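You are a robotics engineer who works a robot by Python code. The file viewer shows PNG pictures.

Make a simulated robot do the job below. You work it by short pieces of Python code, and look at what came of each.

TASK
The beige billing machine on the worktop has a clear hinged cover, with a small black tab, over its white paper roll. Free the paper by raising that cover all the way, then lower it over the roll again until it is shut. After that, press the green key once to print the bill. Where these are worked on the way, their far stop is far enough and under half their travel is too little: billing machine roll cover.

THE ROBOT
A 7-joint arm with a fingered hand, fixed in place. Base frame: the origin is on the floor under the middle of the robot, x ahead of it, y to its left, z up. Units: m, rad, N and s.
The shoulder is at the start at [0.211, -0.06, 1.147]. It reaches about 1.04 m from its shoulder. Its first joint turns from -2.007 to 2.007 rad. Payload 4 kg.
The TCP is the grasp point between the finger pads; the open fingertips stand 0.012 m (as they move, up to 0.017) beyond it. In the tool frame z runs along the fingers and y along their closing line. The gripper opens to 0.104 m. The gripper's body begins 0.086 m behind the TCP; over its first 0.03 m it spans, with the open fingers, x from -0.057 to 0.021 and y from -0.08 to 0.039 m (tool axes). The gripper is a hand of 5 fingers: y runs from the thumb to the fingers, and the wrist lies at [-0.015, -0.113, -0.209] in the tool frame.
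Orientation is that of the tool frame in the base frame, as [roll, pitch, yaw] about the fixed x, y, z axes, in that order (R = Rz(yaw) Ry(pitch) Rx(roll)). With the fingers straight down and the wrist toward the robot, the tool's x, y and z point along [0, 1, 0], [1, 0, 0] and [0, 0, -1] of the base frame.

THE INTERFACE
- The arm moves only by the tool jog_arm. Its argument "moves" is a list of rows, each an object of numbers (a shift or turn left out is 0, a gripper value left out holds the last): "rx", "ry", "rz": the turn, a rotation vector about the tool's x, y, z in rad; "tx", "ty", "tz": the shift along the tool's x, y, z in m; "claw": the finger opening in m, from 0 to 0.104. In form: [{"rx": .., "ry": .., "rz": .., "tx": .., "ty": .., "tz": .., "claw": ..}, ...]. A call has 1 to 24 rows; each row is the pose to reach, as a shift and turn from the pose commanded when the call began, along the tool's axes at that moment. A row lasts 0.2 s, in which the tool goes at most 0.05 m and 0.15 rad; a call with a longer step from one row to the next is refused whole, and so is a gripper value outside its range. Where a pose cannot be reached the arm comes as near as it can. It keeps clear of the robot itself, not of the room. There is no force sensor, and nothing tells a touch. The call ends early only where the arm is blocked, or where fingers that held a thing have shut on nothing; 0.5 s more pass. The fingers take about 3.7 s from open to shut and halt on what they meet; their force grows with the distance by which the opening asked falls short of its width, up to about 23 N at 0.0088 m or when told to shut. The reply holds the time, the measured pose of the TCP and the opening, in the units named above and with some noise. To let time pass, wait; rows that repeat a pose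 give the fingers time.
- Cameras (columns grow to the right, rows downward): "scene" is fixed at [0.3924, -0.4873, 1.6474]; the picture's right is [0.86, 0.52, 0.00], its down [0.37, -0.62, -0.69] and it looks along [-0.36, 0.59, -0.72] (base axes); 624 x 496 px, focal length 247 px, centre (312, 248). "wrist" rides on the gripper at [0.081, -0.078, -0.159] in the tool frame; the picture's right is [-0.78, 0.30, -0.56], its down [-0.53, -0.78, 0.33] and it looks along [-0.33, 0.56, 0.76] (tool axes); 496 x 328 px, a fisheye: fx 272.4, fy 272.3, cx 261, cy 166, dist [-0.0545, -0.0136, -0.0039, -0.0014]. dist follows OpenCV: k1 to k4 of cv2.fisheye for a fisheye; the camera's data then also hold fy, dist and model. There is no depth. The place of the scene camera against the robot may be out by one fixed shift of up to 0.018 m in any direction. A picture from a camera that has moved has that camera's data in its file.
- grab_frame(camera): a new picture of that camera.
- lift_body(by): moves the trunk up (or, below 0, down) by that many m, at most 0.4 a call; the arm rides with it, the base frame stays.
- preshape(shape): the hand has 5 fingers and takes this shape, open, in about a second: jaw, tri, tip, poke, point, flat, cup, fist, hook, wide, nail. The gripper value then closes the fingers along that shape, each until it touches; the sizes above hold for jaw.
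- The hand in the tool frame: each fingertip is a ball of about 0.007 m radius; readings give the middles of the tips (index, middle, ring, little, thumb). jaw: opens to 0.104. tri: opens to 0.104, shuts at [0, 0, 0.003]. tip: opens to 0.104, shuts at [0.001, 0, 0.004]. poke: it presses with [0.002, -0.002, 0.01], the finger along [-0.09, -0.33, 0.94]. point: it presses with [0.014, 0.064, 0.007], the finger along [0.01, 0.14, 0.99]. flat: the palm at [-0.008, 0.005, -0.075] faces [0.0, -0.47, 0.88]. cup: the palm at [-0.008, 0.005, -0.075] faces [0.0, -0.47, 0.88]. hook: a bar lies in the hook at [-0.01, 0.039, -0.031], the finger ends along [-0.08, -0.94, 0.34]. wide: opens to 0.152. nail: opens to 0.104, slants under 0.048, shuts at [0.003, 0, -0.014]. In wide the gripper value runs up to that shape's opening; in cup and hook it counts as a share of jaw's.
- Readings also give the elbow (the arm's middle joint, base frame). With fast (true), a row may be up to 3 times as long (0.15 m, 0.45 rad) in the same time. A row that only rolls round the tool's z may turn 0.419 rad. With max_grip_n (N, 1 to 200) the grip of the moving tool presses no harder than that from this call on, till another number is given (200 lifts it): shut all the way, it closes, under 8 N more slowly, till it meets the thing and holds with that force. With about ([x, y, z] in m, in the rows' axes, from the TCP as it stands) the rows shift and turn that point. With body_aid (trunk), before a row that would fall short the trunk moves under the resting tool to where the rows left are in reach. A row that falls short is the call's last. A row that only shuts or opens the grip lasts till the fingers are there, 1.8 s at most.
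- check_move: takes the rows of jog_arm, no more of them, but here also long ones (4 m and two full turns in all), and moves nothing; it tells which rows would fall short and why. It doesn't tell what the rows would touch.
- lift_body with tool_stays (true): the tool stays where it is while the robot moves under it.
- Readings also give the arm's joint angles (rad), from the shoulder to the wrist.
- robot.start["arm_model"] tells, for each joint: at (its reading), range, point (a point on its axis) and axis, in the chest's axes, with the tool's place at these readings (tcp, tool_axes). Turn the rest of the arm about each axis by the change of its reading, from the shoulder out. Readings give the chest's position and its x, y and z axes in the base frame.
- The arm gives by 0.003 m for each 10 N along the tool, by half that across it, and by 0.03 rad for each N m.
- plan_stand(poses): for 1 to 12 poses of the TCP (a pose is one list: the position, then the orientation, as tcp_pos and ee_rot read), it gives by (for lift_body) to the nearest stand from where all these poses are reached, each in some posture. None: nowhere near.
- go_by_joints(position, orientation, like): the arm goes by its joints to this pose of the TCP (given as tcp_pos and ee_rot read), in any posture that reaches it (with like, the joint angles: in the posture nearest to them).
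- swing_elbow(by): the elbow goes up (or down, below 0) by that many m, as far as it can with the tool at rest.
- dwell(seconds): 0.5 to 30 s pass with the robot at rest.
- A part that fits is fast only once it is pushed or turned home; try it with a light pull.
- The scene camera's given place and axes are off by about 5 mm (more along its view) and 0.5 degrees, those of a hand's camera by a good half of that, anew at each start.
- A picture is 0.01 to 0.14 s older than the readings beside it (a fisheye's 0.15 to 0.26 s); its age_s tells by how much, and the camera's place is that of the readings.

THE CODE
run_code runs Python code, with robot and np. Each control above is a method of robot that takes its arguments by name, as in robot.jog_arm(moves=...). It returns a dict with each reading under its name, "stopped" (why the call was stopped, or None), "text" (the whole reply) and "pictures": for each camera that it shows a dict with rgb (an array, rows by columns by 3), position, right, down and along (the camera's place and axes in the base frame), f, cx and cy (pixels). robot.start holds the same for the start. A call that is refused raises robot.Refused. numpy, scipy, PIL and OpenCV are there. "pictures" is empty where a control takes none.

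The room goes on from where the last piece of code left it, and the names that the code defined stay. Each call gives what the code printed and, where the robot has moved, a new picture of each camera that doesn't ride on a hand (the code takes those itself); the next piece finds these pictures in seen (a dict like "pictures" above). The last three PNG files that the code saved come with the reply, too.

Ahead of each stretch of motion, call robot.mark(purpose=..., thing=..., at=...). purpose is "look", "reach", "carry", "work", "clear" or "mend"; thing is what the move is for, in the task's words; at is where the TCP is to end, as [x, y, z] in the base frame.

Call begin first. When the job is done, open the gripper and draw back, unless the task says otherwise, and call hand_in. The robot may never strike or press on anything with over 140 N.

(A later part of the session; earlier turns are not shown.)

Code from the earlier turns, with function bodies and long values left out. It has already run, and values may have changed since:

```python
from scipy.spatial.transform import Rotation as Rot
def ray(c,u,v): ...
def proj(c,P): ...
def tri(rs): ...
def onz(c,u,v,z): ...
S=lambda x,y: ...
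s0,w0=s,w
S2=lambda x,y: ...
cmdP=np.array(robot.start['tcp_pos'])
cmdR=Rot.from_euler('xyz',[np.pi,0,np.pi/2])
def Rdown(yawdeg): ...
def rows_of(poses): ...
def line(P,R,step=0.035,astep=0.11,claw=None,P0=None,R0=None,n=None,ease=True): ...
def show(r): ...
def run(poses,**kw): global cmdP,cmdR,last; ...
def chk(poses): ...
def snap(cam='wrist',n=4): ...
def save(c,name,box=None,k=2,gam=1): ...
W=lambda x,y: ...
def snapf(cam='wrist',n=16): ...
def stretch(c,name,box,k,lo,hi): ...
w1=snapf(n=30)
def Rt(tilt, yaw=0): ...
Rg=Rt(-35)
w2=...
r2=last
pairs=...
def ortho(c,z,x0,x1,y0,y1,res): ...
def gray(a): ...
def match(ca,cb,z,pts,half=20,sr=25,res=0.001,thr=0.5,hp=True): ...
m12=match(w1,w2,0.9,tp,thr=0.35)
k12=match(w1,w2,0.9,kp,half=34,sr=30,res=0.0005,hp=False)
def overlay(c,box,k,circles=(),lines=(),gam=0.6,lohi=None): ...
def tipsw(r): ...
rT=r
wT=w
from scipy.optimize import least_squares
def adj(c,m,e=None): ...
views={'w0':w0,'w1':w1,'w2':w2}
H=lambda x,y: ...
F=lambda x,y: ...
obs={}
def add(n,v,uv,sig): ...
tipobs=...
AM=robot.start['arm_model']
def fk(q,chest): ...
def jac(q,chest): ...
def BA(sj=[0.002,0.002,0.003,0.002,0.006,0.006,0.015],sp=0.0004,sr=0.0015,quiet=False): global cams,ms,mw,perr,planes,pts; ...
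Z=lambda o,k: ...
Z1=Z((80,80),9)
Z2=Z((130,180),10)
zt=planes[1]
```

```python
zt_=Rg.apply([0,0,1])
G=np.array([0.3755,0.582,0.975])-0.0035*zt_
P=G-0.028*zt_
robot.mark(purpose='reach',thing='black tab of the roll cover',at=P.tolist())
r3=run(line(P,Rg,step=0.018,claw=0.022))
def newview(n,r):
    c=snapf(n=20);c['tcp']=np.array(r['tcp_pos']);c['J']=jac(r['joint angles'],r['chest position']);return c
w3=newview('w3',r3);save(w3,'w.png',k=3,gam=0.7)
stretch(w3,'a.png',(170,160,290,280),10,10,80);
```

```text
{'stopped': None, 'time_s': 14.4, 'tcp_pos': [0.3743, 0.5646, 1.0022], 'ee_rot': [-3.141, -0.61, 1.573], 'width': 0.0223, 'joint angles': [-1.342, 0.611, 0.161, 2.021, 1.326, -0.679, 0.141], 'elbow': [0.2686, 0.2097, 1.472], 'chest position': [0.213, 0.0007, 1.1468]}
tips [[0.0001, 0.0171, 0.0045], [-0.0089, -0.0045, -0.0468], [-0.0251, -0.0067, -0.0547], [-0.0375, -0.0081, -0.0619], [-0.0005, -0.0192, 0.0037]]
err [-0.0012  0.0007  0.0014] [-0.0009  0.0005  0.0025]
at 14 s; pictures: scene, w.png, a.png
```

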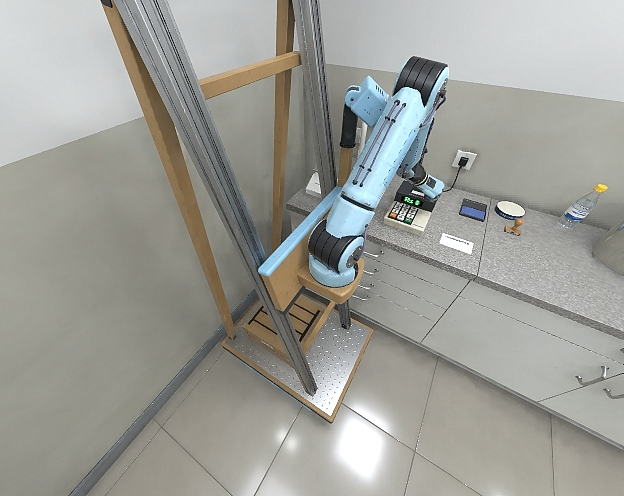

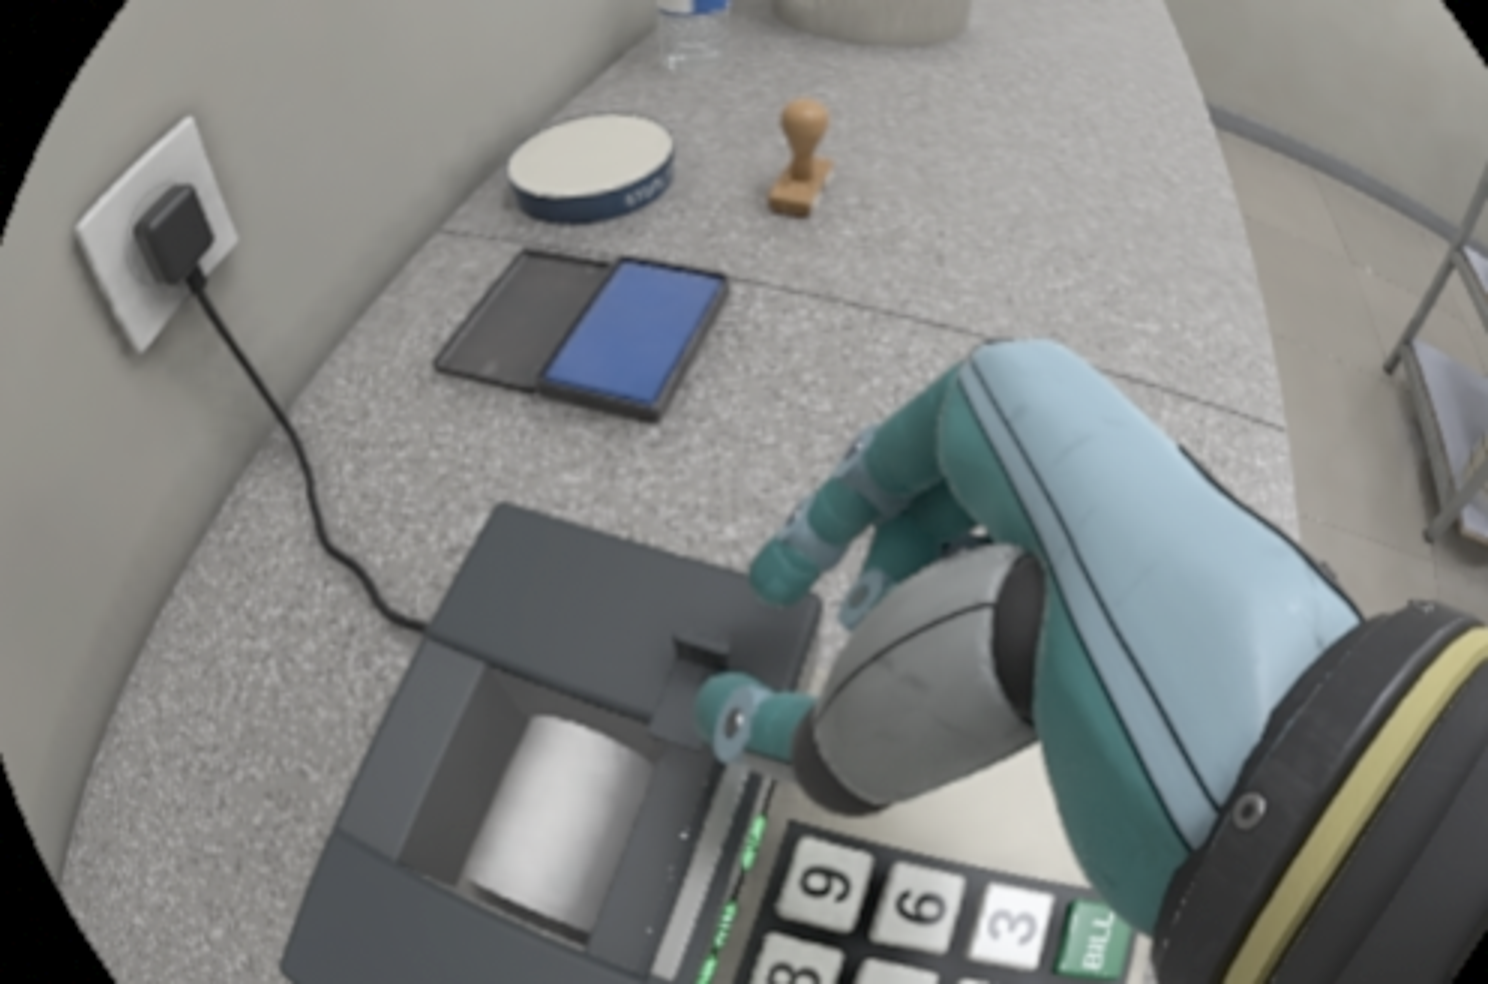

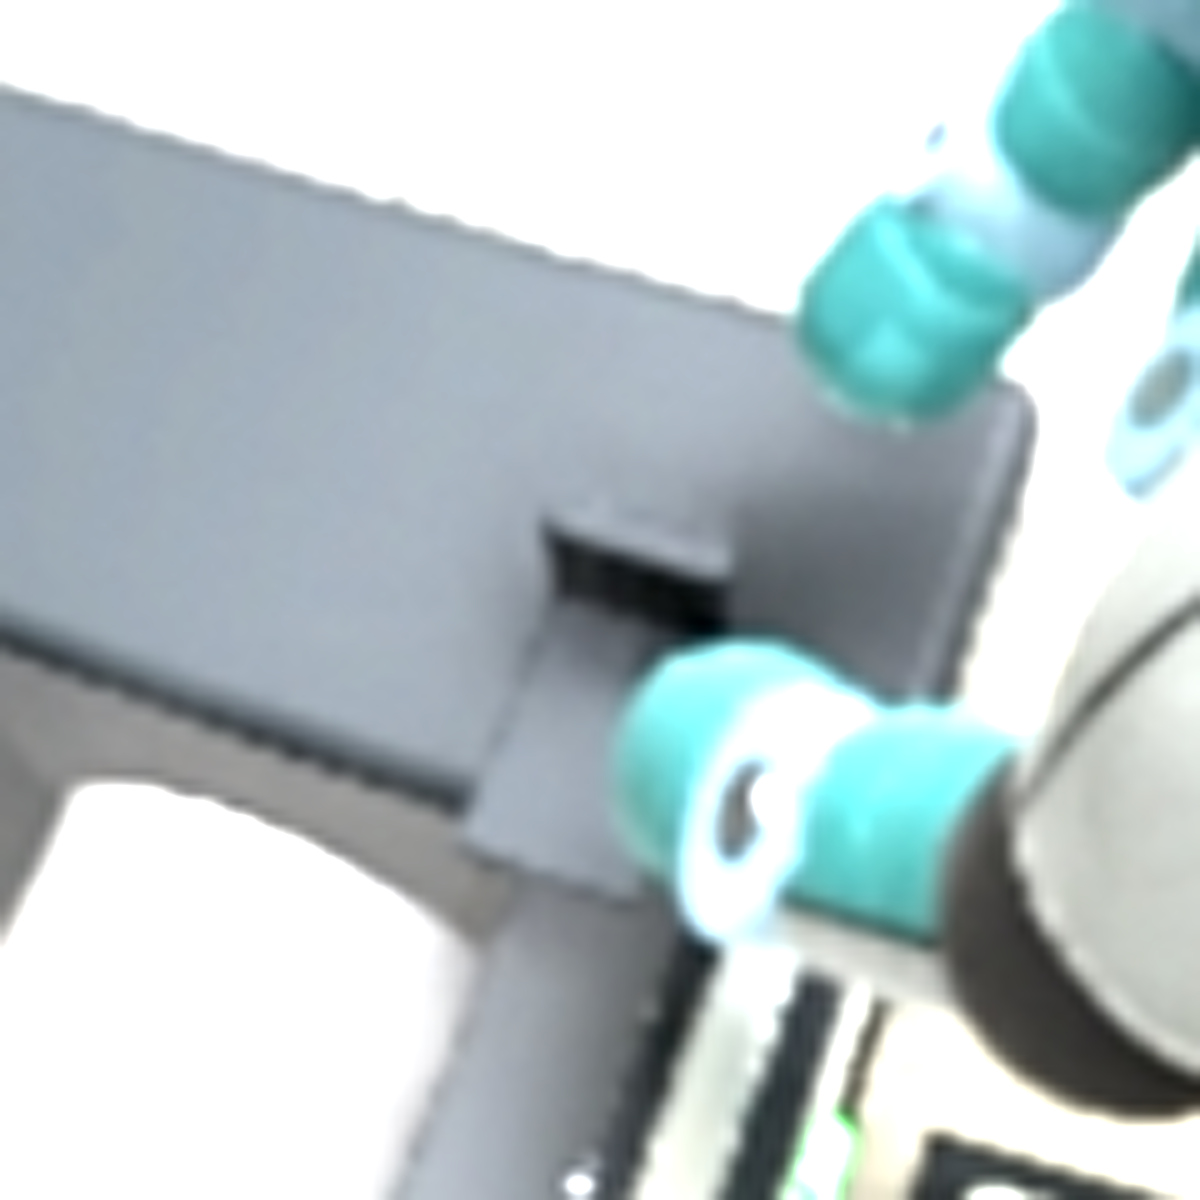

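```python
views['w3']=w3
c3=adj(w3,mw,perr['w2'])
tn=[n for n in obs if n[0]=='t' and n[1].isdigit()]
for n in tn:
    m=match(cams['w2'],c3,planes[0],[onz(cams['w2'],*obs[n][1][1],planes[0])[:2]],thr=0.7)
    if m:add(n,'w3',m[0][6],.2);print(n,np.array(m[0][:5]))
more=[(0.5,0.6),(0.55,0.63),(0.6,0.6),(0.68,0.6),(0.7,0.7),(0.7,0.5),(0.7,0.4),(0.8,0.4),(0.8,0.55),(0.6,0.36),(0.23,0.75),(0.68,0.85)]
for i,m in enumerate(match(cams['w2'],c3,planes[0],more,thr=0.7,res=0.0012)):
    add('t%d'%(100+i),'w2',m[5],.2);add('t%d'%(100+i),'w3',m[6],.2);print(np.array(m[:5]))
for n in ['k9','k6','k3']:
    m=match(cams['w2'],c3,planes[2],[onz(cams['w2'],*obs[n][1][1],planes[2])[:2]],half=30,sr=20,res=0.0005,hp=False)
    if m:add(n,'w3',m[0][6],.2);print(n,np.array(m[0][:5]))
Z3=Z((170,160),10)
add('tabB','w3',Z3(549,510),.6);add('tabF','w3',Z3(733,568),.6)
for n,a in dict(topBR=(501,499),topBL=(281,969),topFR=(822,596),sockTL=(75,230),sockTR=(191,116),sockBR=(239,240),sockBL=(140,354),seam=(438,231),padFL=(657,420),padBL=(433,366),padFR=(729,277)).items():add(n,'w3',W(*a),.7)
tipobs+=[(w3,tipsw(r3)[0],Z3(897,325),1),(w3,tipsw(r3)[4],Z3(735,762),1.5)]
BA()
zt=planes[1]
for dz in (0.002,0.003,0.004):
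    print(dz,[onz(cams['w3'],*Z3(*p),zt+dz) for p in [(556,597),(720,645),(478,795),(465,840)]],onz(cams['w3'],*W(423,634),zt+dz))
```

```text
t1 [ 0.1514  0.8532  0.0007 -0.0098  0.8159]
t3 [ 0.194   0.8106  0.0004 -0.007   0.9349]
t4 [ 0.1943  0.8534 -0.0005 -0.0084  0.8679]
t5 [ 0.2372  0.7684  0.0003 -0.0045  0.9359]
t6 [ 0.2371  0.811  -0.0007 -0.0055  0.9046]
t8 [ 0.2801  0.7688 -0.0006 -0.0032  0.9269]
t9 [ 0.2801  0.8116 -0.0016 -0.0042  0.9293]
t10 [ 0.2802  0.8545 -0.0025 -0.0053  0.9273]
t11 [ 0.3234  0.7692 -0.0013 -0.0017  0.9296]
t12 [ 0.3232  0.8122 -0.0022 -0.0028  0.9465]
t13 [ 0.3233  0.8547 -0.0034 -0.0037  0.9204]
t14 [ 0.3666  0.7692 -0.0018 -0.0006  0.9671]
t15 [ 0.3662  0.8125 -0.0027 -0.0014  0.932 ]
t16 [ 0.3666  0.8556 -0.004  -0.0022  0.9312]
t21 [ 0.4748  0.7813 -0.0029  0.0028  0.8865]
t22 [ 0.4742  0.8242 -0.0044  0.0023  0.8238]
t23 [0.4966 0.6307 0.0019 0.005  0.9047]
t25 [ 0.5395  0.8573 -0.0048  0.0039  0.8559]
t26 [ 0.5831  0.8582 -0.0051  0.0052  0.9433]
t28 [0.5405 0.6307 0.0021 0.0067 0.8262]
[0.55   0.63   0.0023 0.007  0.84  ]
[0.6    0.6    0.0035 0.0078 0.7545]
[0.68   0.6    0.0048 0.01   0.8084]
[0.7    0.7    0.0019 0.0107 0.7698]
[0.8    0.4    0.0161 0.0114 0.9399]
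[0.8    0.55   0.0096 0.0135 0.9597]
[ 0.23    0.75    0.0008 -0.0022  0.7343]
[0.68   0.85   0.0025 0.0143 0.9438]
k6 [0.332  0.499  0.0049 0.002  0.9794]
k3 [0.332  0.4679 0.0058 0.002  0.9286]
cost 56.789315571058054 213
mw [ 0.0006  0.0032  0.0017 -0.0023  0.0077 -0.0025] [0.0007 0.0007 0.0016 0.0029 0.0033 0.0041]
ms [ 0.0001  0.016  -0.0081 -0.0124 -0.0018  0.0108]
[[ 0.0003 -0.0008  0.      0.0016  0.0002 -0.0057]
 [-0.0003  0.     -0.0006  0.0008 -0.0011  0.0025]
 [ 0.0005  0.002   0.0003 -0.0108 -0.0132  0.0246]
 [-0.002  -0.0008  0.0013 -0.003  -0.0012  0.0003]]
planes [0.8617 0.9617 0.9157] [0.0036 0.0034 0.0033]
topFR [0.4081 0.5594 0.9617] [0.0018 0.0014 0.0034] [0.5, 0.2, 0.3, 0.4]
topBR [0.4089 0.6708 0.9617] [0.0021 0.0022 0.0034] [0.5, 0.5, 0.7, 0.3]
topBL [0.2325 0.6705 0.9617] [0.0023 0.0023 0.0034] [0.2, 0.2, 0.3, 0.2]
tab [0.3759 0.5837 0.9787] [0.0021 0.0022 0.0057] [0.4, 0.4]
green [0.3326 0.4376 0.9158] [0.0017 0.0014 0.0033] [0.3, 0.2, 0.3]
k9 [0.3329 0.5324 0.9157] [0.0016 0.0013 0.0033] [0.1, 0.1]
topFL [0.2324 0.5589 0.9617] [0.0022 0.0018 0.0034] [0.5, 0.1]
tabF [0.3774 0.5773 0.9753] [0.0018 0.0015 0.0037] [0.2, 0.2, 0.3]
tabB [0.3771 0.5928 0.9762] [0.0019 0.0017 0.0039] [0.6, 0.8, 0.3]
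0.002 [array([0.3745, 0.5927, 0.9637]), array([0.3748, 0.5779, 0.9637]), array([0.3552, 0.5926, 0.9637]), array([0.3511, 0.5921, 0.9637])] [0.3543 0.6706 0.9637]
0.003 [array([0.3742, 0.5925, 0.9647]), array([0.3744, 0.5777, 0.9647]), array([0.3549, 0.5923, 0.9647]), array([0.3508, 0.5919, 0.9647])] [0.354  0.67   0.9647]
0.004 [array([0.3738, 0.5923, 0.9657]), array([0.3741, 0.5776, 0.9657]), array([0.3546, 0.5921, 0.9657]), array([0.3505, 0.5917, 0.9657])] [0.3537 0.6694 0.9657]
at 14 s; pictures: none, as the robot has not moved
```

```python
Bc=np.array([0.3790,0.5848,0.9720])
G=Bc-0.004*zt_
robot.mark(purpose='reach',thing='black tab of the roll cover',at=G.tolist())
r4=run(line(G,Rg,step=0.008))
w4=newview('w4',r4);save(w4,'w.png',k=3,gam=0.7)
stretch(w4,'a.png',(190,160,310,280),10,5,90);
```

```text
{'stopped': None, 'time_s': 15.7, 'tcp_pos': [0.3777, 0.5829, 0.9804], 'ee_rot': [-3.134, -0.615, 1.571], 'width': 0.0233, 'joint angles': [-1.34, 0.679, 0.159, 1.967, 1.299, -0.681, 0.166], 'elbow': [0.2738, 0.2325, 1.4511], 'chest position': [0.2128, 0.0002, 1.1469]}
tips [[0.0001, 0.0171, 0.0045], [-0.0089, -0.0045, -0.0468], [-0.0251, -0.0067, -0.0547], [-0.0375, -0.0081, -0.0619], [0.0034, -0.0177, 0.003]]
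err [-0.0013  0.0004  0.0051] [0.0041 0.0062 0.0046]
at 16 s; pictures: scene, w.png, a.png
```

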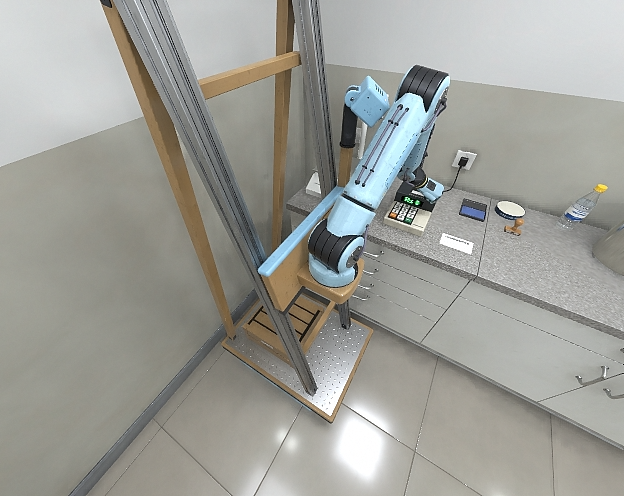

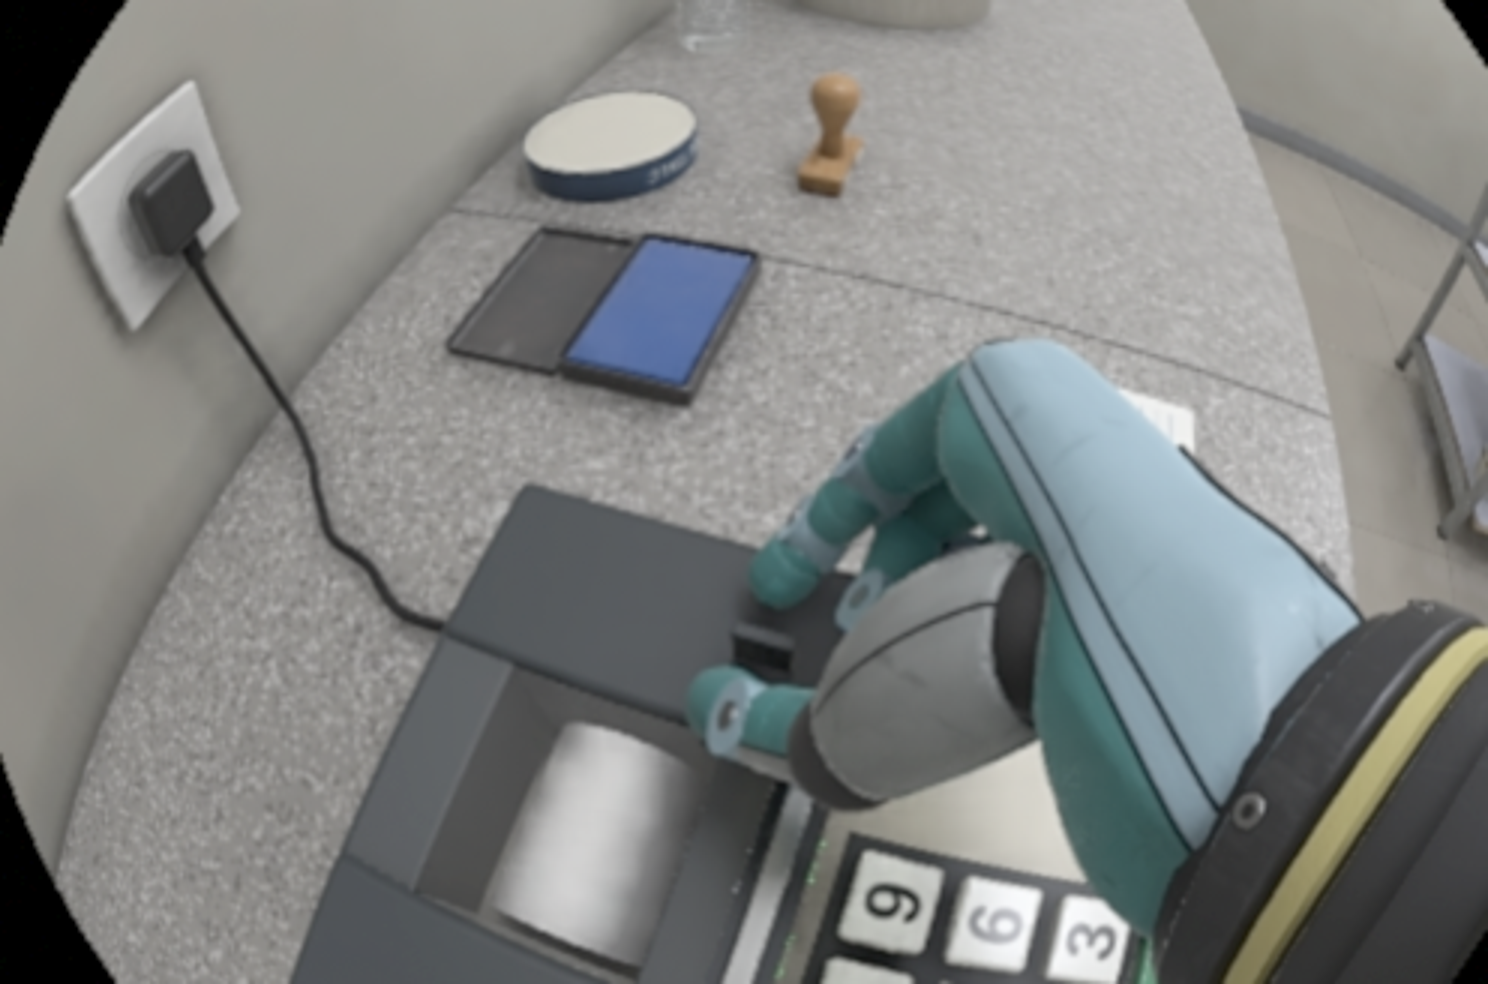

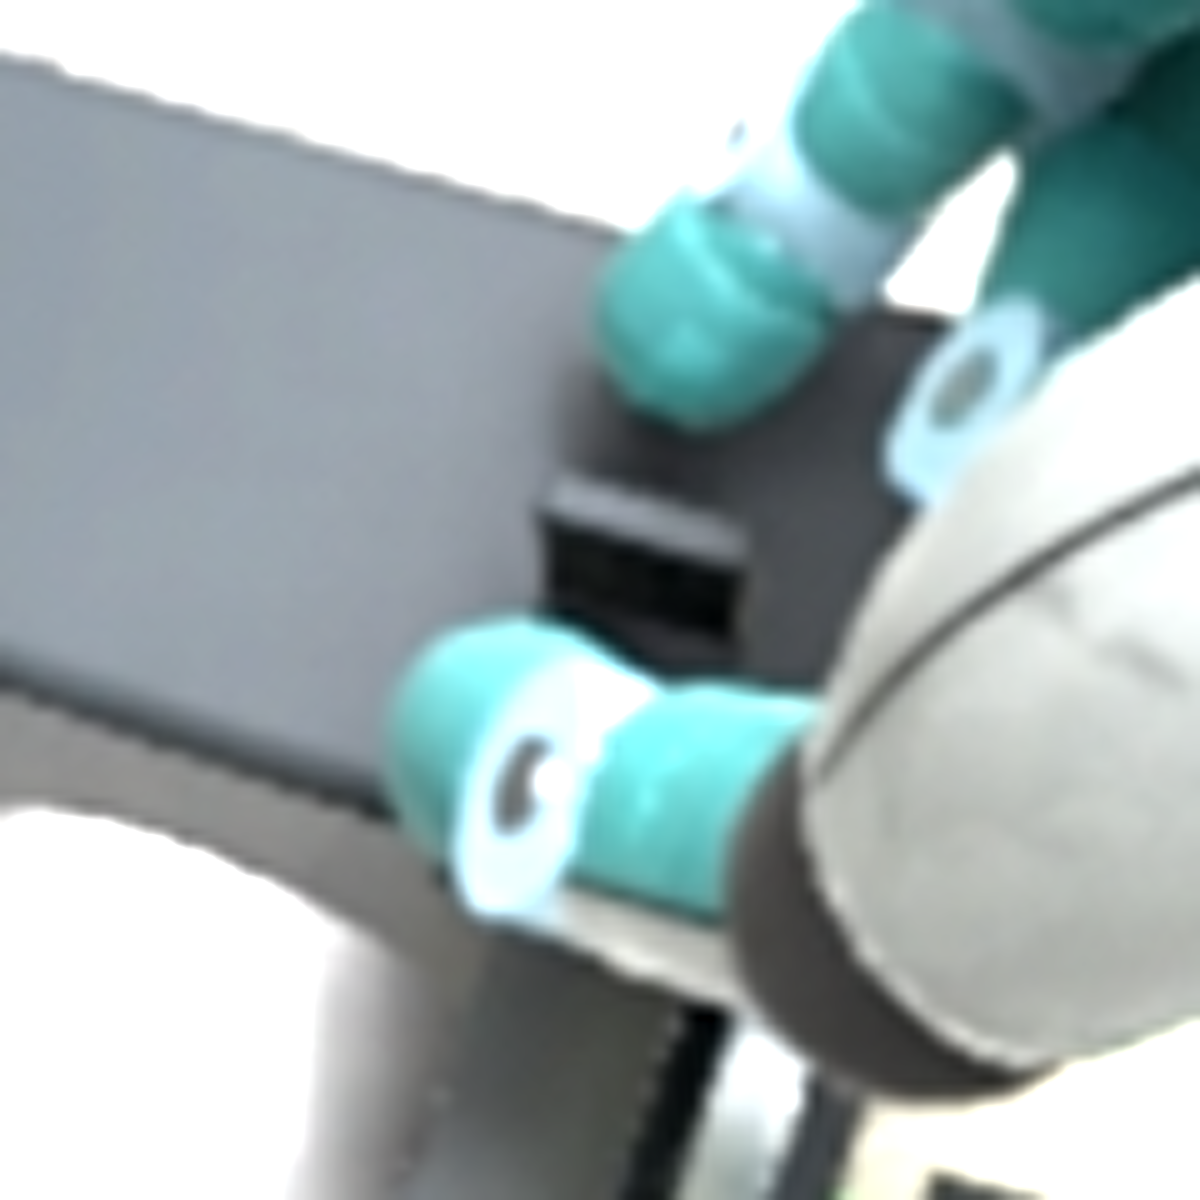

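```python
def addview(name,c,ref='w3',e=None,keys=('k9','k6','k3')):
    views[name]=c
    cc=adj(c,mw,perr[ref] if e is None else e);k=0
    for n in [n for n in obs if n[0]=='t' and n[1].isdigit()]:
        uv=[u for v,u,_ in obs[n] if v==ref]
        if not uv:continue
        m=match(cams[ref],cc,planes[0],[onz(cams[ref],*uv[0],planes[0])[:2]],thr=0.75)
        if m:add(n,name,m[0][6],.2);k+=1
    for n in keys:
        uv=[u for v,u,_ in obs[n] if v=='w2']
        m=match(cams['w2'],cc,planes[2],[onz(cams['w2'],*uv[0],planes[2])[:2]],half=24,sr=20,res=0.0005,hp=False,thr=0.85)
        if m:add(n,name,m[0][6],.2);k+=1
    print('matches',k)
addview('w4',w4)
Z4=Z((190,160),10)
add('tabB','w4',Z4(550,492),.5);add('tabF','w4',Z4(752,545),.5)
for n,a in dict(topBR=(527,482),sockTL=(66,202),sockTR=(192,81),sockBR=(241,211),sockBL=(133,333),seam=(450,210),padFL=(690,405),padBL=(446,348),padFR=(762,254)).items():add(n,'w4',W(*a),.7)
BA()
c4=cams['w4'];zt=planes[1]
def onx(c,u,v,x):
    o,d=ray(c,u,v);return o+d*(x-o[0])/d[0]
b=[onz(c4,*Z4(*p),zt+0.003) for p in [(548,597),(735,645)]];print(b)
t=[onx(c4,*Z4(*p),b[0][0]) for p in [(540,513),(745,564)]];print(t)
c4r=adj(w4,mw)
print('tips',tipsw(r4)[[0,4]])
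for sc in (1,0.98,0.97,0.96):
    f=lambda p:c4r['position']+sc*Rot.from_rotvec(-perr['w4'][3:]).apply(p-c4['position'])
    print(sc,[f(p) for p in b+t],f(pts['topBR']))
```

```text
matches 28
cost 78.82017338717853 291
mw [ 0.0006  0.0032  0.0016 -0.0024  0.0079 -0.003 ] [0.0007 0.0007 0.0016 0.0027 0.0032 0.004 ]
ms [ 0.0035  0.0126 -0.0046 -0.0137 -0.0024  0.0108]
[[-0.0001 -0.0002 -0.0001  0.0021  0.0009 -0.0045]
 [ 0.0001 -0.0002 -0.0006 -0.0001 -0.0016  0.0022]
 [ 0.0014  0.0013  0.0005 -0.0114 -0.0142  0.0242]
 [-0.0012 -0.0019  0.002  -0.0032 -0.0025 -0.0001]
 [-0.0013  0.0005 -0.0009 -0.0034 -0.0014  0.0007]]
planes [0.865  0.9639 0.9188] [0.0029 0.0029 0.0027]
topFR [0.4082 0.5582 0.964 ] [0.0016 0.0011 0.0029] [0.6, 0.3, 0.3, 0.5]
topBR [0.4089 0.6687 0.9639] [0.0019 0.0017 0.0029] [0.6, 0.5, 0.7, 0.4, 0.2]
topBL [0.2339 0.6684 0.9639] [0.002  0.0019 0.0029] [0.2, 0.2, 0.2, 0.2]
tab [0.3761 0.5823 0.981 ] [0.0019 0.002  0.0054] [0.4, 0.4]
green [0.3332 0.4373 0.9188] [0.0016 0.0013 0.0027] [0.3, 0.2, 0.2]
k9 [0.3336 0.5312 0.9188] [0.0014 0.001  0.0027] [0.1, 0.1, 0.1]
topFL [0.2338 0.5577 0.9639] [0.002  0.0015 0.0029] [0.5, 0.1]
tabF [0.3778 0.576  0.9778] [0.0015 0.0011 0.0029] [0.1, 0.1, 0.7, 0.5]
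tabB [0.3772 0.5911 0.9789] [0.0016 0.0012 0.0031] [0.7, 0.7, 0.4, 0.1]
[array([0.3742, 0.5906, 0.9669]), array([0.3747, 0.5761, 0.9669])]
[array([0.3742, 0.5906, 0.9816]), array([0.3742, 0.5756, 0.9831])]
tips [[0.3948 0.5857 0.9767]
 [0.36   0.5873 0.98  ]]
1 [array([0.3754, 0.5902, 0.9678]), array([0.376 , 0.5757, 0.9678]), array([0.3754, 0.5901, 0.9825]), array([0.3754, 0.5751, 0.984 ])] [0.4102 0.6683 0.965 ]
0.98 [array([0.3739, 0.5895, 0.9716]), array([0.3744, 0.5753, 0.9715]), array([0.3739, 0.5895, 0.986 ]), array([0.3739, 0.5748, 0.9874])] [0.408  0.666  0.9688]
0.97 [array([0.3731, 0.5891, 0.9735]), array([0.3737, 0.5751, 0.9734]), array([0.3732, 0.5891, 0.9877]), array([0.3732, 0.5746, 0.9891])] [0.4069 0.6649 0.9707]
0.96 [array([0.3724, 0.5888, 0.9753]), array([0.3729, 0.5749, 0.9753]), array([0.3724, 0.5888, 0.9894]), array([0.3724, 0.5744, 0.9908])] [0.4058 0.6638 0.9726]
at 16 s; pictures: none, as the robot has not moved
```

```python
Bc=np.array([0.3772,0.5818,0.9793]);G=Bc-0.004*zt_
robot.mark(purpose='reach',thing='black tab of the roll cover',at=G.tolist())
r5=run([(G,Rg,None),(G,Rg,0.0)],max_grip_n=10)
w5=newview('w5',r5);save(w5,'w.png',k=3,gam=0.7)
stretch(w5,'a.png',(190,160,310,280),10,5,90);
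print(tipsw(r5)[[0,4]])
```

```text
{'stopped': None, 'time_s': 18.0, 'tcp_pos': [0.3757, 0.5807, 0.9835], 'ee_rot': [-3.136, -0.613, 1.57], 'width': 0.0024, 'joint angles': [-1.344, 0.67, 0.161, 1.974, 1.307, -0.688, 0.157], 'elbow': [0.2678, 0.2277, 1.4549], 'chest position': [0.213, 0.0007, 1.1468]}
tips [[0.0012, 0.0066, 0.0037], [-0.008, -0.0035, -0.0528], [-0.0248, -0.0075, -0.0613], [-0.0364, -0.0068, -0.0675], [0.0009, -0.0072, 0.002]]
err [-0.0015  0.0012  0.0009] [0.0021 0.0046 0.0024]
[[0.3823 0.5838 0.9811]
 [0.3685 0.5826 0.9824]]
at 18 s; pictures: scene, w.png, a.png
```

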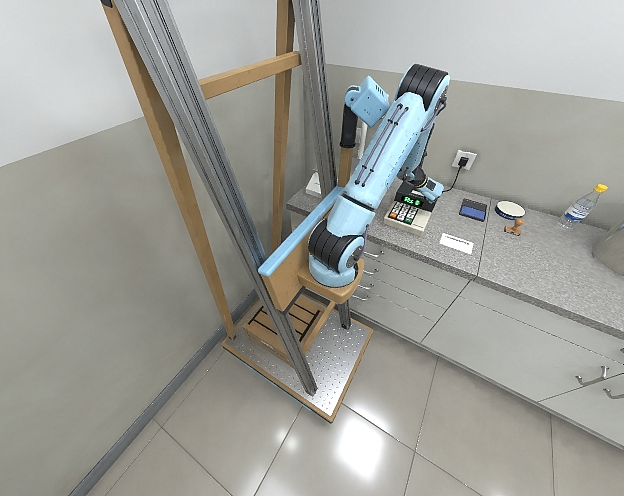

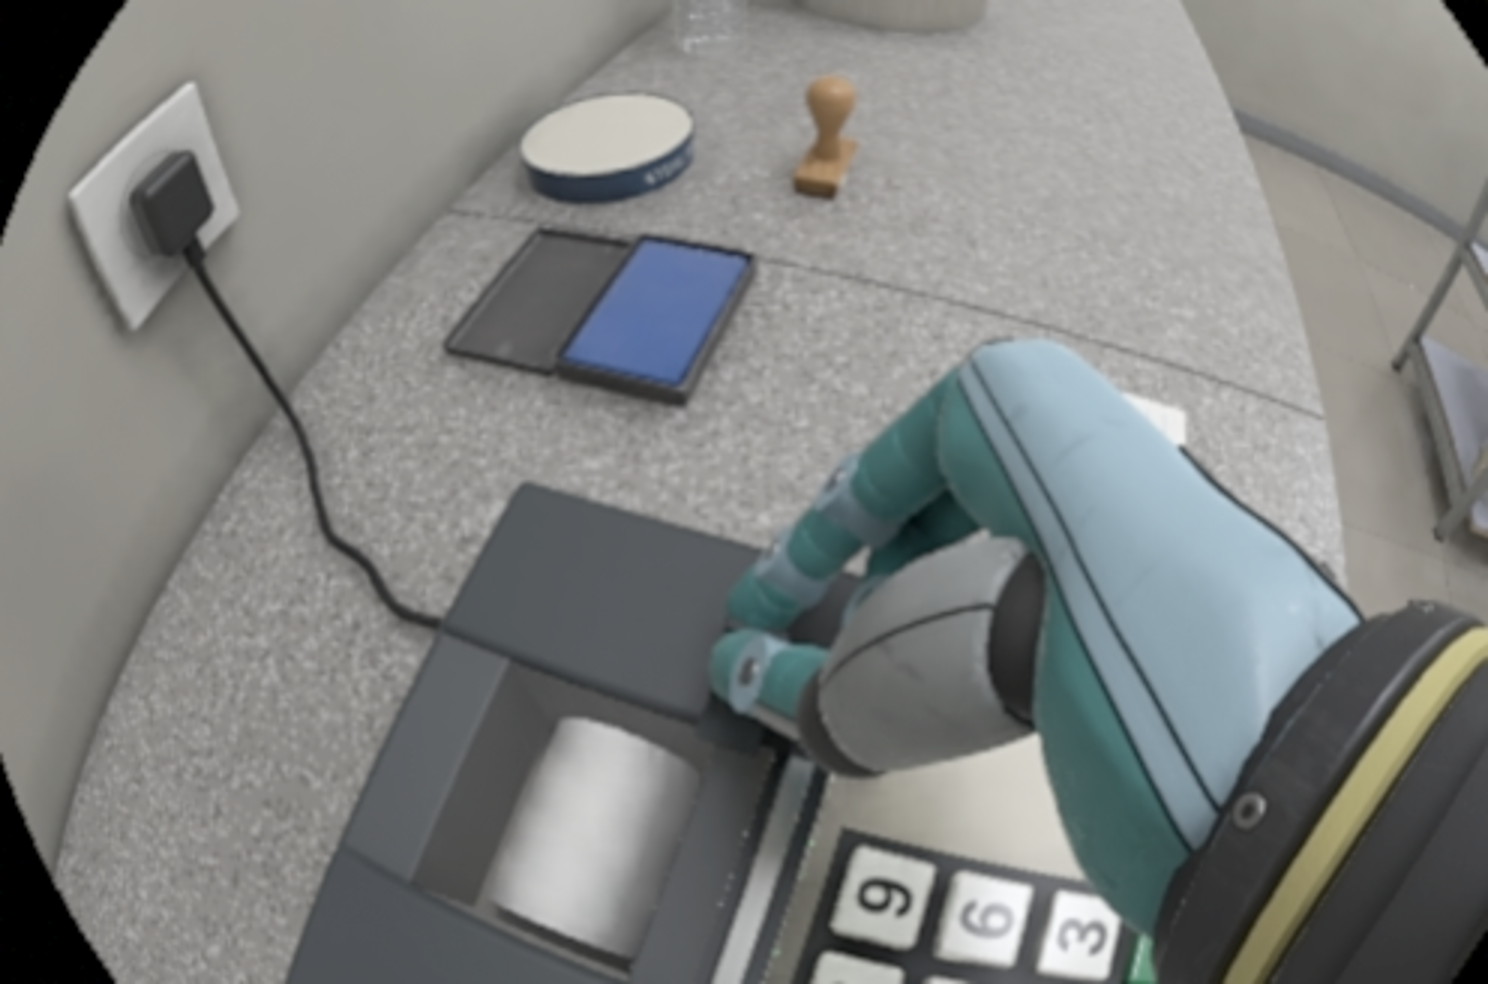

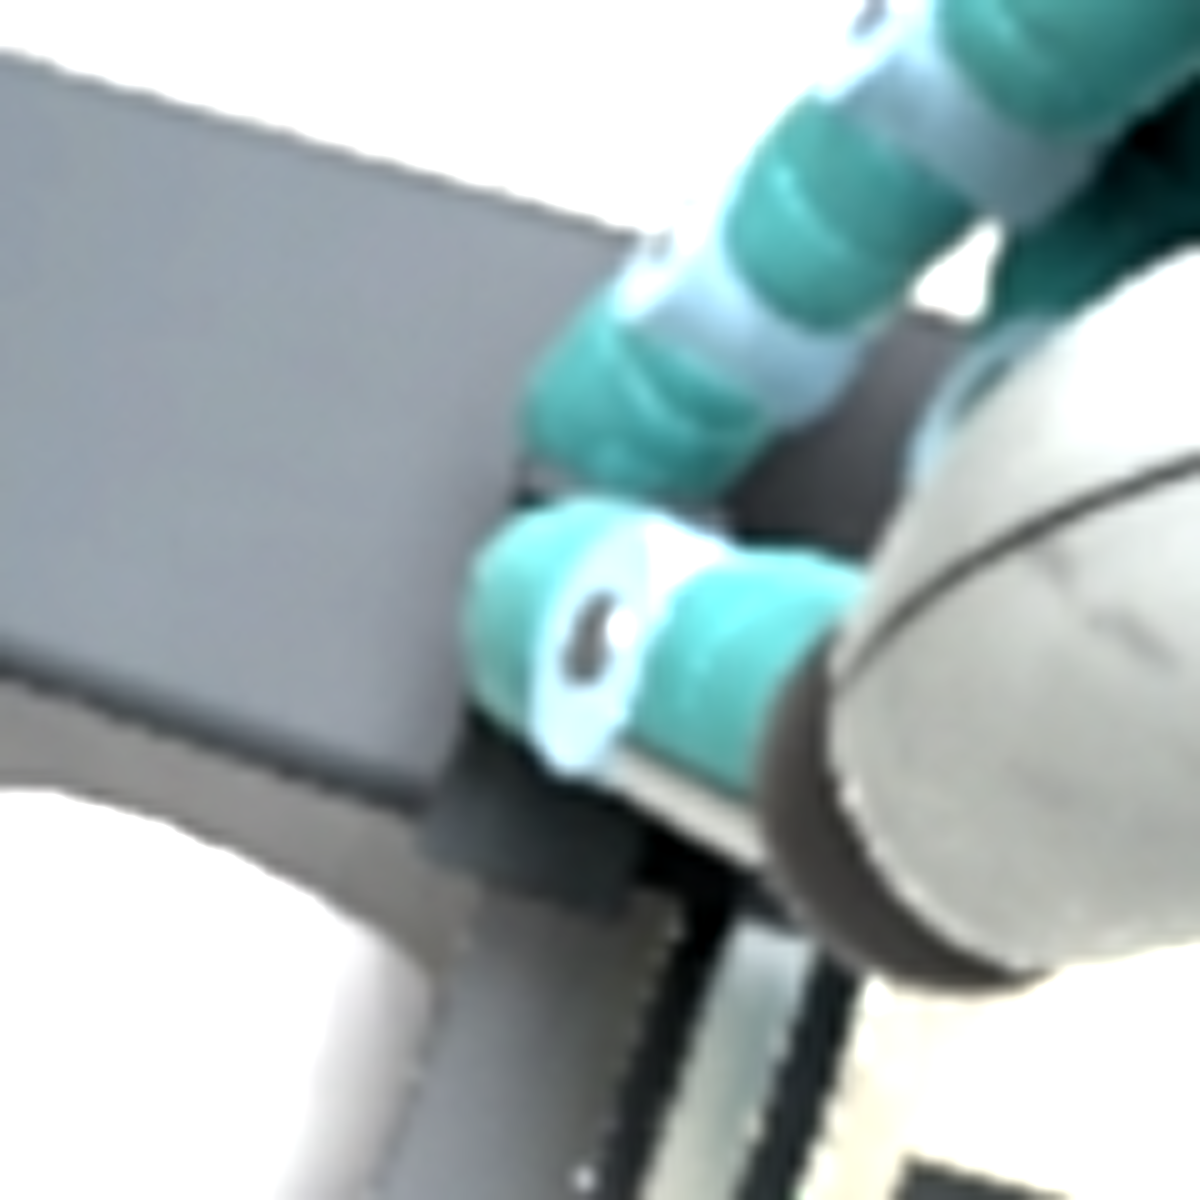

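```python
pp=np.array([0.001,0,0.003])
Pin0=cmdP+cmdR.apply(pp)
Hc=np.array([Pin0[0],0.6630,0.9692]);print(Pin0,Hc)
def arc(th,Hc_=None,P0=None):
    Hh=Hc if Hc_ is None else Hc_;P0=Pin0 if P0 is None else P0
    R=Rt(-35+44*np.tanh(th/48))
    p=Hh+Rot.from_euler('x',-th,degrees=True).apply(P0-Hh)
    return (p-R.apply(pp),R,None)
ps=[arc(t) for t in (2,5,9,14,19,24,29,33,35)]
print(ps[-1][0],arc(100)[0])
robot.mark(purpose='work',thing='billing machine roll cover',at=ps[-1][0].tolist())
r6=run(ps)
w6=newview('w6',r6);save(w6,'w.png',k=3,gam=0.7)
stretch(w6,'a.png',(140,160,310,328),7,5,110);
s6=snapf('scene',6);save(s6,'s.png',box=(370,140,470,240),k=8,gam=.7)
```

```text
[0.3772 0.582  0.9807] [0.3772 0.663  0.9692]
[0.3772 0.6019 1.0279] [0.3772 0.6878 1.05  ]
{'stopped': None, 'time_s': 20.3, 'tcp_pos': [0.3767, 0.6022, 1.0272], 'ee_rot': [3.141, -0.13, 1.569], 'width': 0.0023, 'joint angles': [-1.258, 0.735, 0.351, 1.553, 2.059, -1.044, -0.929], 'elbow': [0.2942, 0.2383, 1.438], 'chest position': [0.2118, 0.0016, 1.1462]}
tips [[0.003, 0.0065, 0.004], [-0.0092, -0.0021, -0.0594], [-0.0243, -0.0035, -0.0656], [-0.0371, -0.0061, -0.071], [0.0013, -0.0081, 0.002]]
err [-0.0005  0.0003 -0.0007] [-0.0028 -0.0006 -0.0019]
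at 20 s; pictures: scene, w.png, a.png, s.png
```

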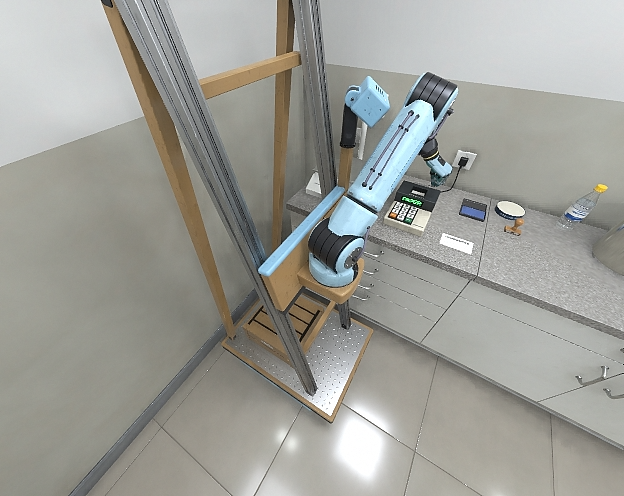

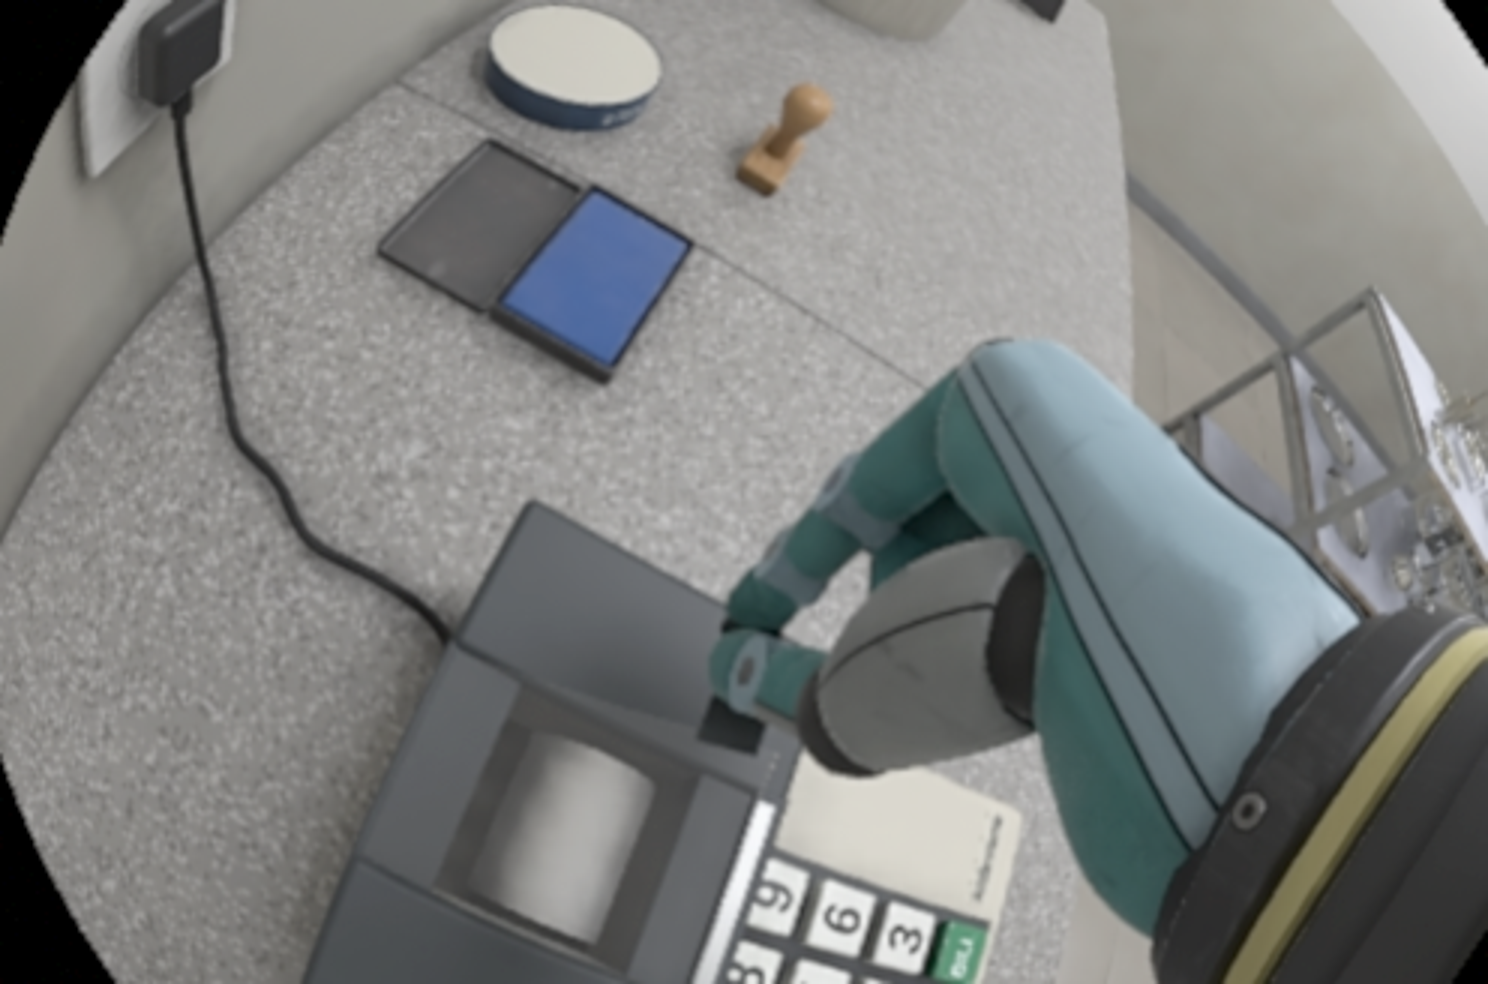

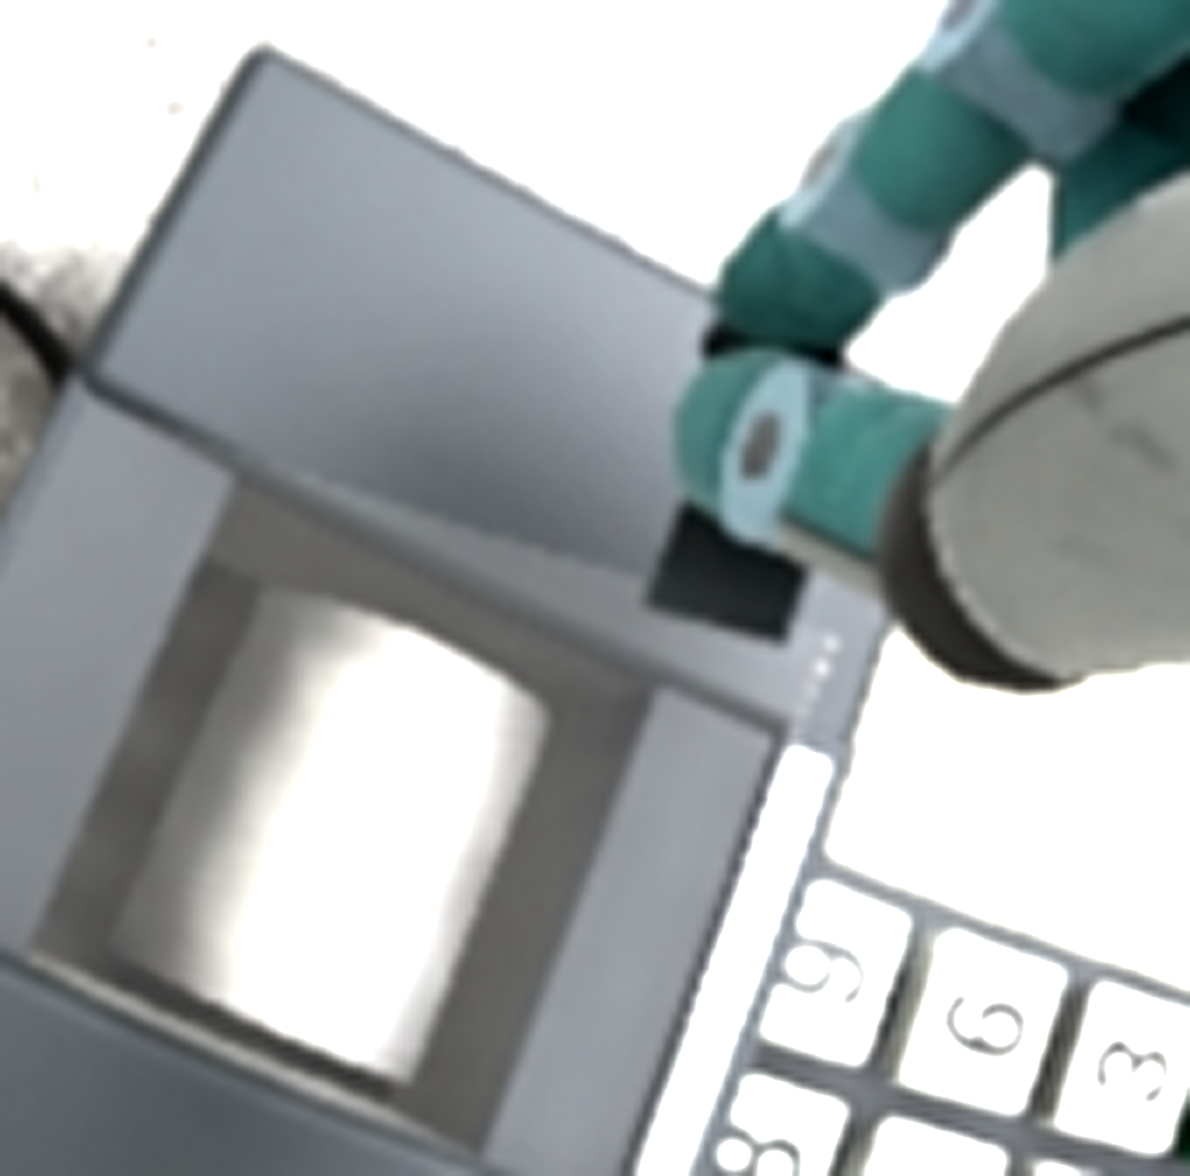

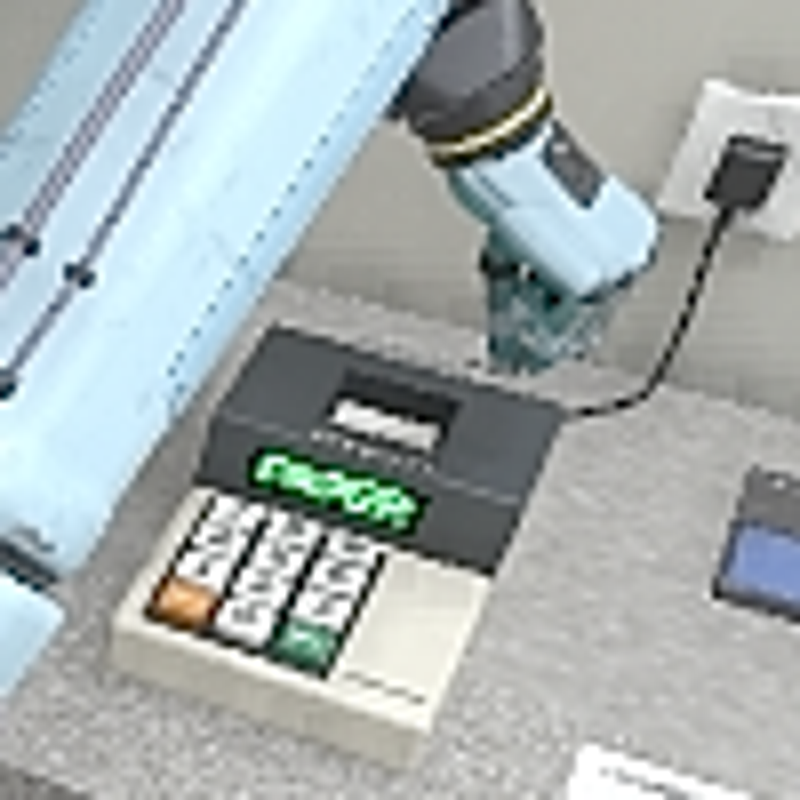

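```python
addview('w6',w6,ref='w3',e=np.zeros(6))
for n,a in dict(topBR=(531,497),sockBL=(90,180),seam=(400,80),padFL=(607,384),padBL=(376,250),padFR=(695,243)).items():add(n,'w6',W(*a),.7)
BA()
def locate(c,ref='w3',e0=None):
    # pose of a new wrist view from the worktop's texture
    e=np.zeros(6) if e0 is None else e0
    for it in range(2):
        cc=adj(c,mw,e);P=[];U=[]
        for n in [n for n in obs if n[0]=='t' and n[1].isdigit()]:
            uv=[u for v,u,_ in obs[n] if v==ref]
            if not uv:continue
            m=match(cams[ref],cc,planes[0],[onz(cams[ref],*uv[0],planes[0])[:2]],thr=0.7)
            if m:P.append(pts[n]);U.append(m[0][6])
        Wm=np.linalg.inv(np.linalg.cholesky(c['J']@np.diag(np.square([0.002,0.002,0.003,0.002,0.006,0.006,0.015]))@c['J'].T+np.diag([0.0004**2]*3+[0.0015**2]*3)))
        so=least_squares(lambda e:np.r_[((proj(adj(c,mw,e),np.array(P))-U)/.2).ravel(),Wm@e],e,x_scale=.001,loss='soft_l1');e=so.x
    print('located',len(P),so.cost,e)
    return adj(c,mw,e),e
c5,e5=locate(w5);c6=cams['w6'];zt=planes[1]
Z6=Z((140,160),7)
A0=[onz(c5,*Z4(*p),zt+0.003) for p in [(415,852),(620,915)]];print(A0,[onz(cams['w3'],*Z3(*p),zt+0.003) for p in [(465,840),(635,895)]])
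A1=[onx(c6,*Z6(*p),a[0]) for p,a in zip([(645,605),(785,645)],A0)];print(A1)
def pinch(r,e):return tipsw(r)[[0,4]].mean(0)+e[:3]
print(pinch(r5,e5),pinch(r6,perr['w6']))
print('back edge',onz(c6,*Z6(88,385),zt+0.002),onz(c6,*W(358,857),zt+0.002))
```

```text
matches 26
cost 95.28901876213322 355
mw [ 0.0006  0.0029  0.0015 -0.0034  0.0079 -0.0034] [0.0007 0.0006 0.0014 0.0026 0.003  0.0039]
ms [ 0.003   0.0113 -0.0042 -0.0143 -0.0023  0.0121]
[[-0.0001 -0.0003 -0.0002  0.0012  0.0011 -0.0039]
 [ 0.     -0.0003 -0.0005 -0.0005 -0.0003  0.0008]
 [ 0.0015  0.0011  0.0006 -0.0121 -0.0139  0.0224]
 [-0.0011 -0.0022  0.0022 -0.0038 -0.0021 -0.0018]
 [-0.0013  0.0001 -0.0007 -0.004  -0.001  -0.001 ]
 [-0.0007  0.0018 -0.0019  0.0056  0.0029  0.0062]]
planes [0.8652 0.9624 0.9201] [0.0021 0.0021 0.0019]
topFR [0.4088 0.5581 0.9625] [0.0014 0.001  0.0021] [1.0, 0.3, 0.4, 0.8]
topBR [0.4097 0.6696 0.9623] [0.0015 0.0012 0.0021] [0.6, 0.6, 0.5, 0.6, 0.4, 0.8]
topBL [0.2335 0.6693 0.9624] [0.0018 0.0014 0.0021] [0.3, 0.4, 0.2, 0.3]
tab [0.3759 0.5818 0.9819] [0.0018 0.0019 0.0051] [0.4, 0.4]
green [0.3328 0.4371 0.9201] [0.0014 0.0012 0.002 ] [0.2, 0.2, 0.1]
k9 [0.3333 0.5309 0.9201] [0.0013 0.0008 0.0019] [0.1, 0.1, 0.1]
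topFL [0.2331 0.5584 0.9624] [0.0018 0.0013 0.0021] [0.4, 0.1]
tabF [0.3775 0.5755 0.9786] [0.0014 0.0009 0.0024] [0.1, 0.1, 0.7, 0.5]
tabB [0.377  0.5906 0.9796] [0.0015 0.001  0.0026] [0.7, 0.7, 0.4, 0.1]
located 27 7.146125008130872 [ 0.0002  0.0001 -0.0008 -0.0034 -0.0016 -0.0015]
[array([0.3514, 0.591 , 0.9654]), array([0.3515, 0.5752, 0.9654])] [array([0.3518, 0.5904, 0.9654]), array([0.3519, 0.5756, 0.9654])]
[array([0.3514, 0.605 , 1.0063]), array([0.3515, 0.5917, 1.0145])]
[0.3756 0.5833 0.981 ] [0.3752 0.6065 1.0226]
back edge [0.3555 0.6686 0.9644] [0.2855 0.6688 0.9644]
at 20 s; pictures: none, as the robot has not moved
```

```python
Hc=np.array([Pin0[0],0.6618,0.9695])
ps=[arc(t) for t in (38,43,49,55,61,66,70,72)]
robot.mark(purpose='work',thing='billing machine roll cover',at=ps[-1][0].tolist())
r7=run(ps)
w7=newview('w7',r7);save(w7,'w.png',k=3,gam=0.7)
stretch(w7,'a.png',(160,160,330,328),7,5,110);
s7=snapf('scene',6);save(s7,'s.png',box=(370,140,470,240),k=8,gam=.7)
```

```text
{'stopped': None, 'time_s': 22.4, 'tcp_pos': [0.3761, 0.6473, 1.0529], 'ee_rot': [3.141, 0.083, 1.566], 'width': 0.001, 'joint angles': [-1.304, 0.915, 0.391, 1.121, 2.162, -1.384, -1.281], 'elbow': [0.2894, 0.2909, 1.3781], 'chest position': [0.2118, 0.0014, 1.1462]}
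tips [[0.0023, 0.0065, 0.0035], [-0.0092, -0.0021, -0.0594], [-0.0243, -0.0035, -0.0656], [-0.0371, -0.0061, -0.071], [0.0011, -0.0073, 0.003]]
err [-0.0011  0.0002  0.001 ] [ 0.0012 -0.0006 -0.0047]
at 22 s; pictures: scene, w.png, a.png, s.png
```

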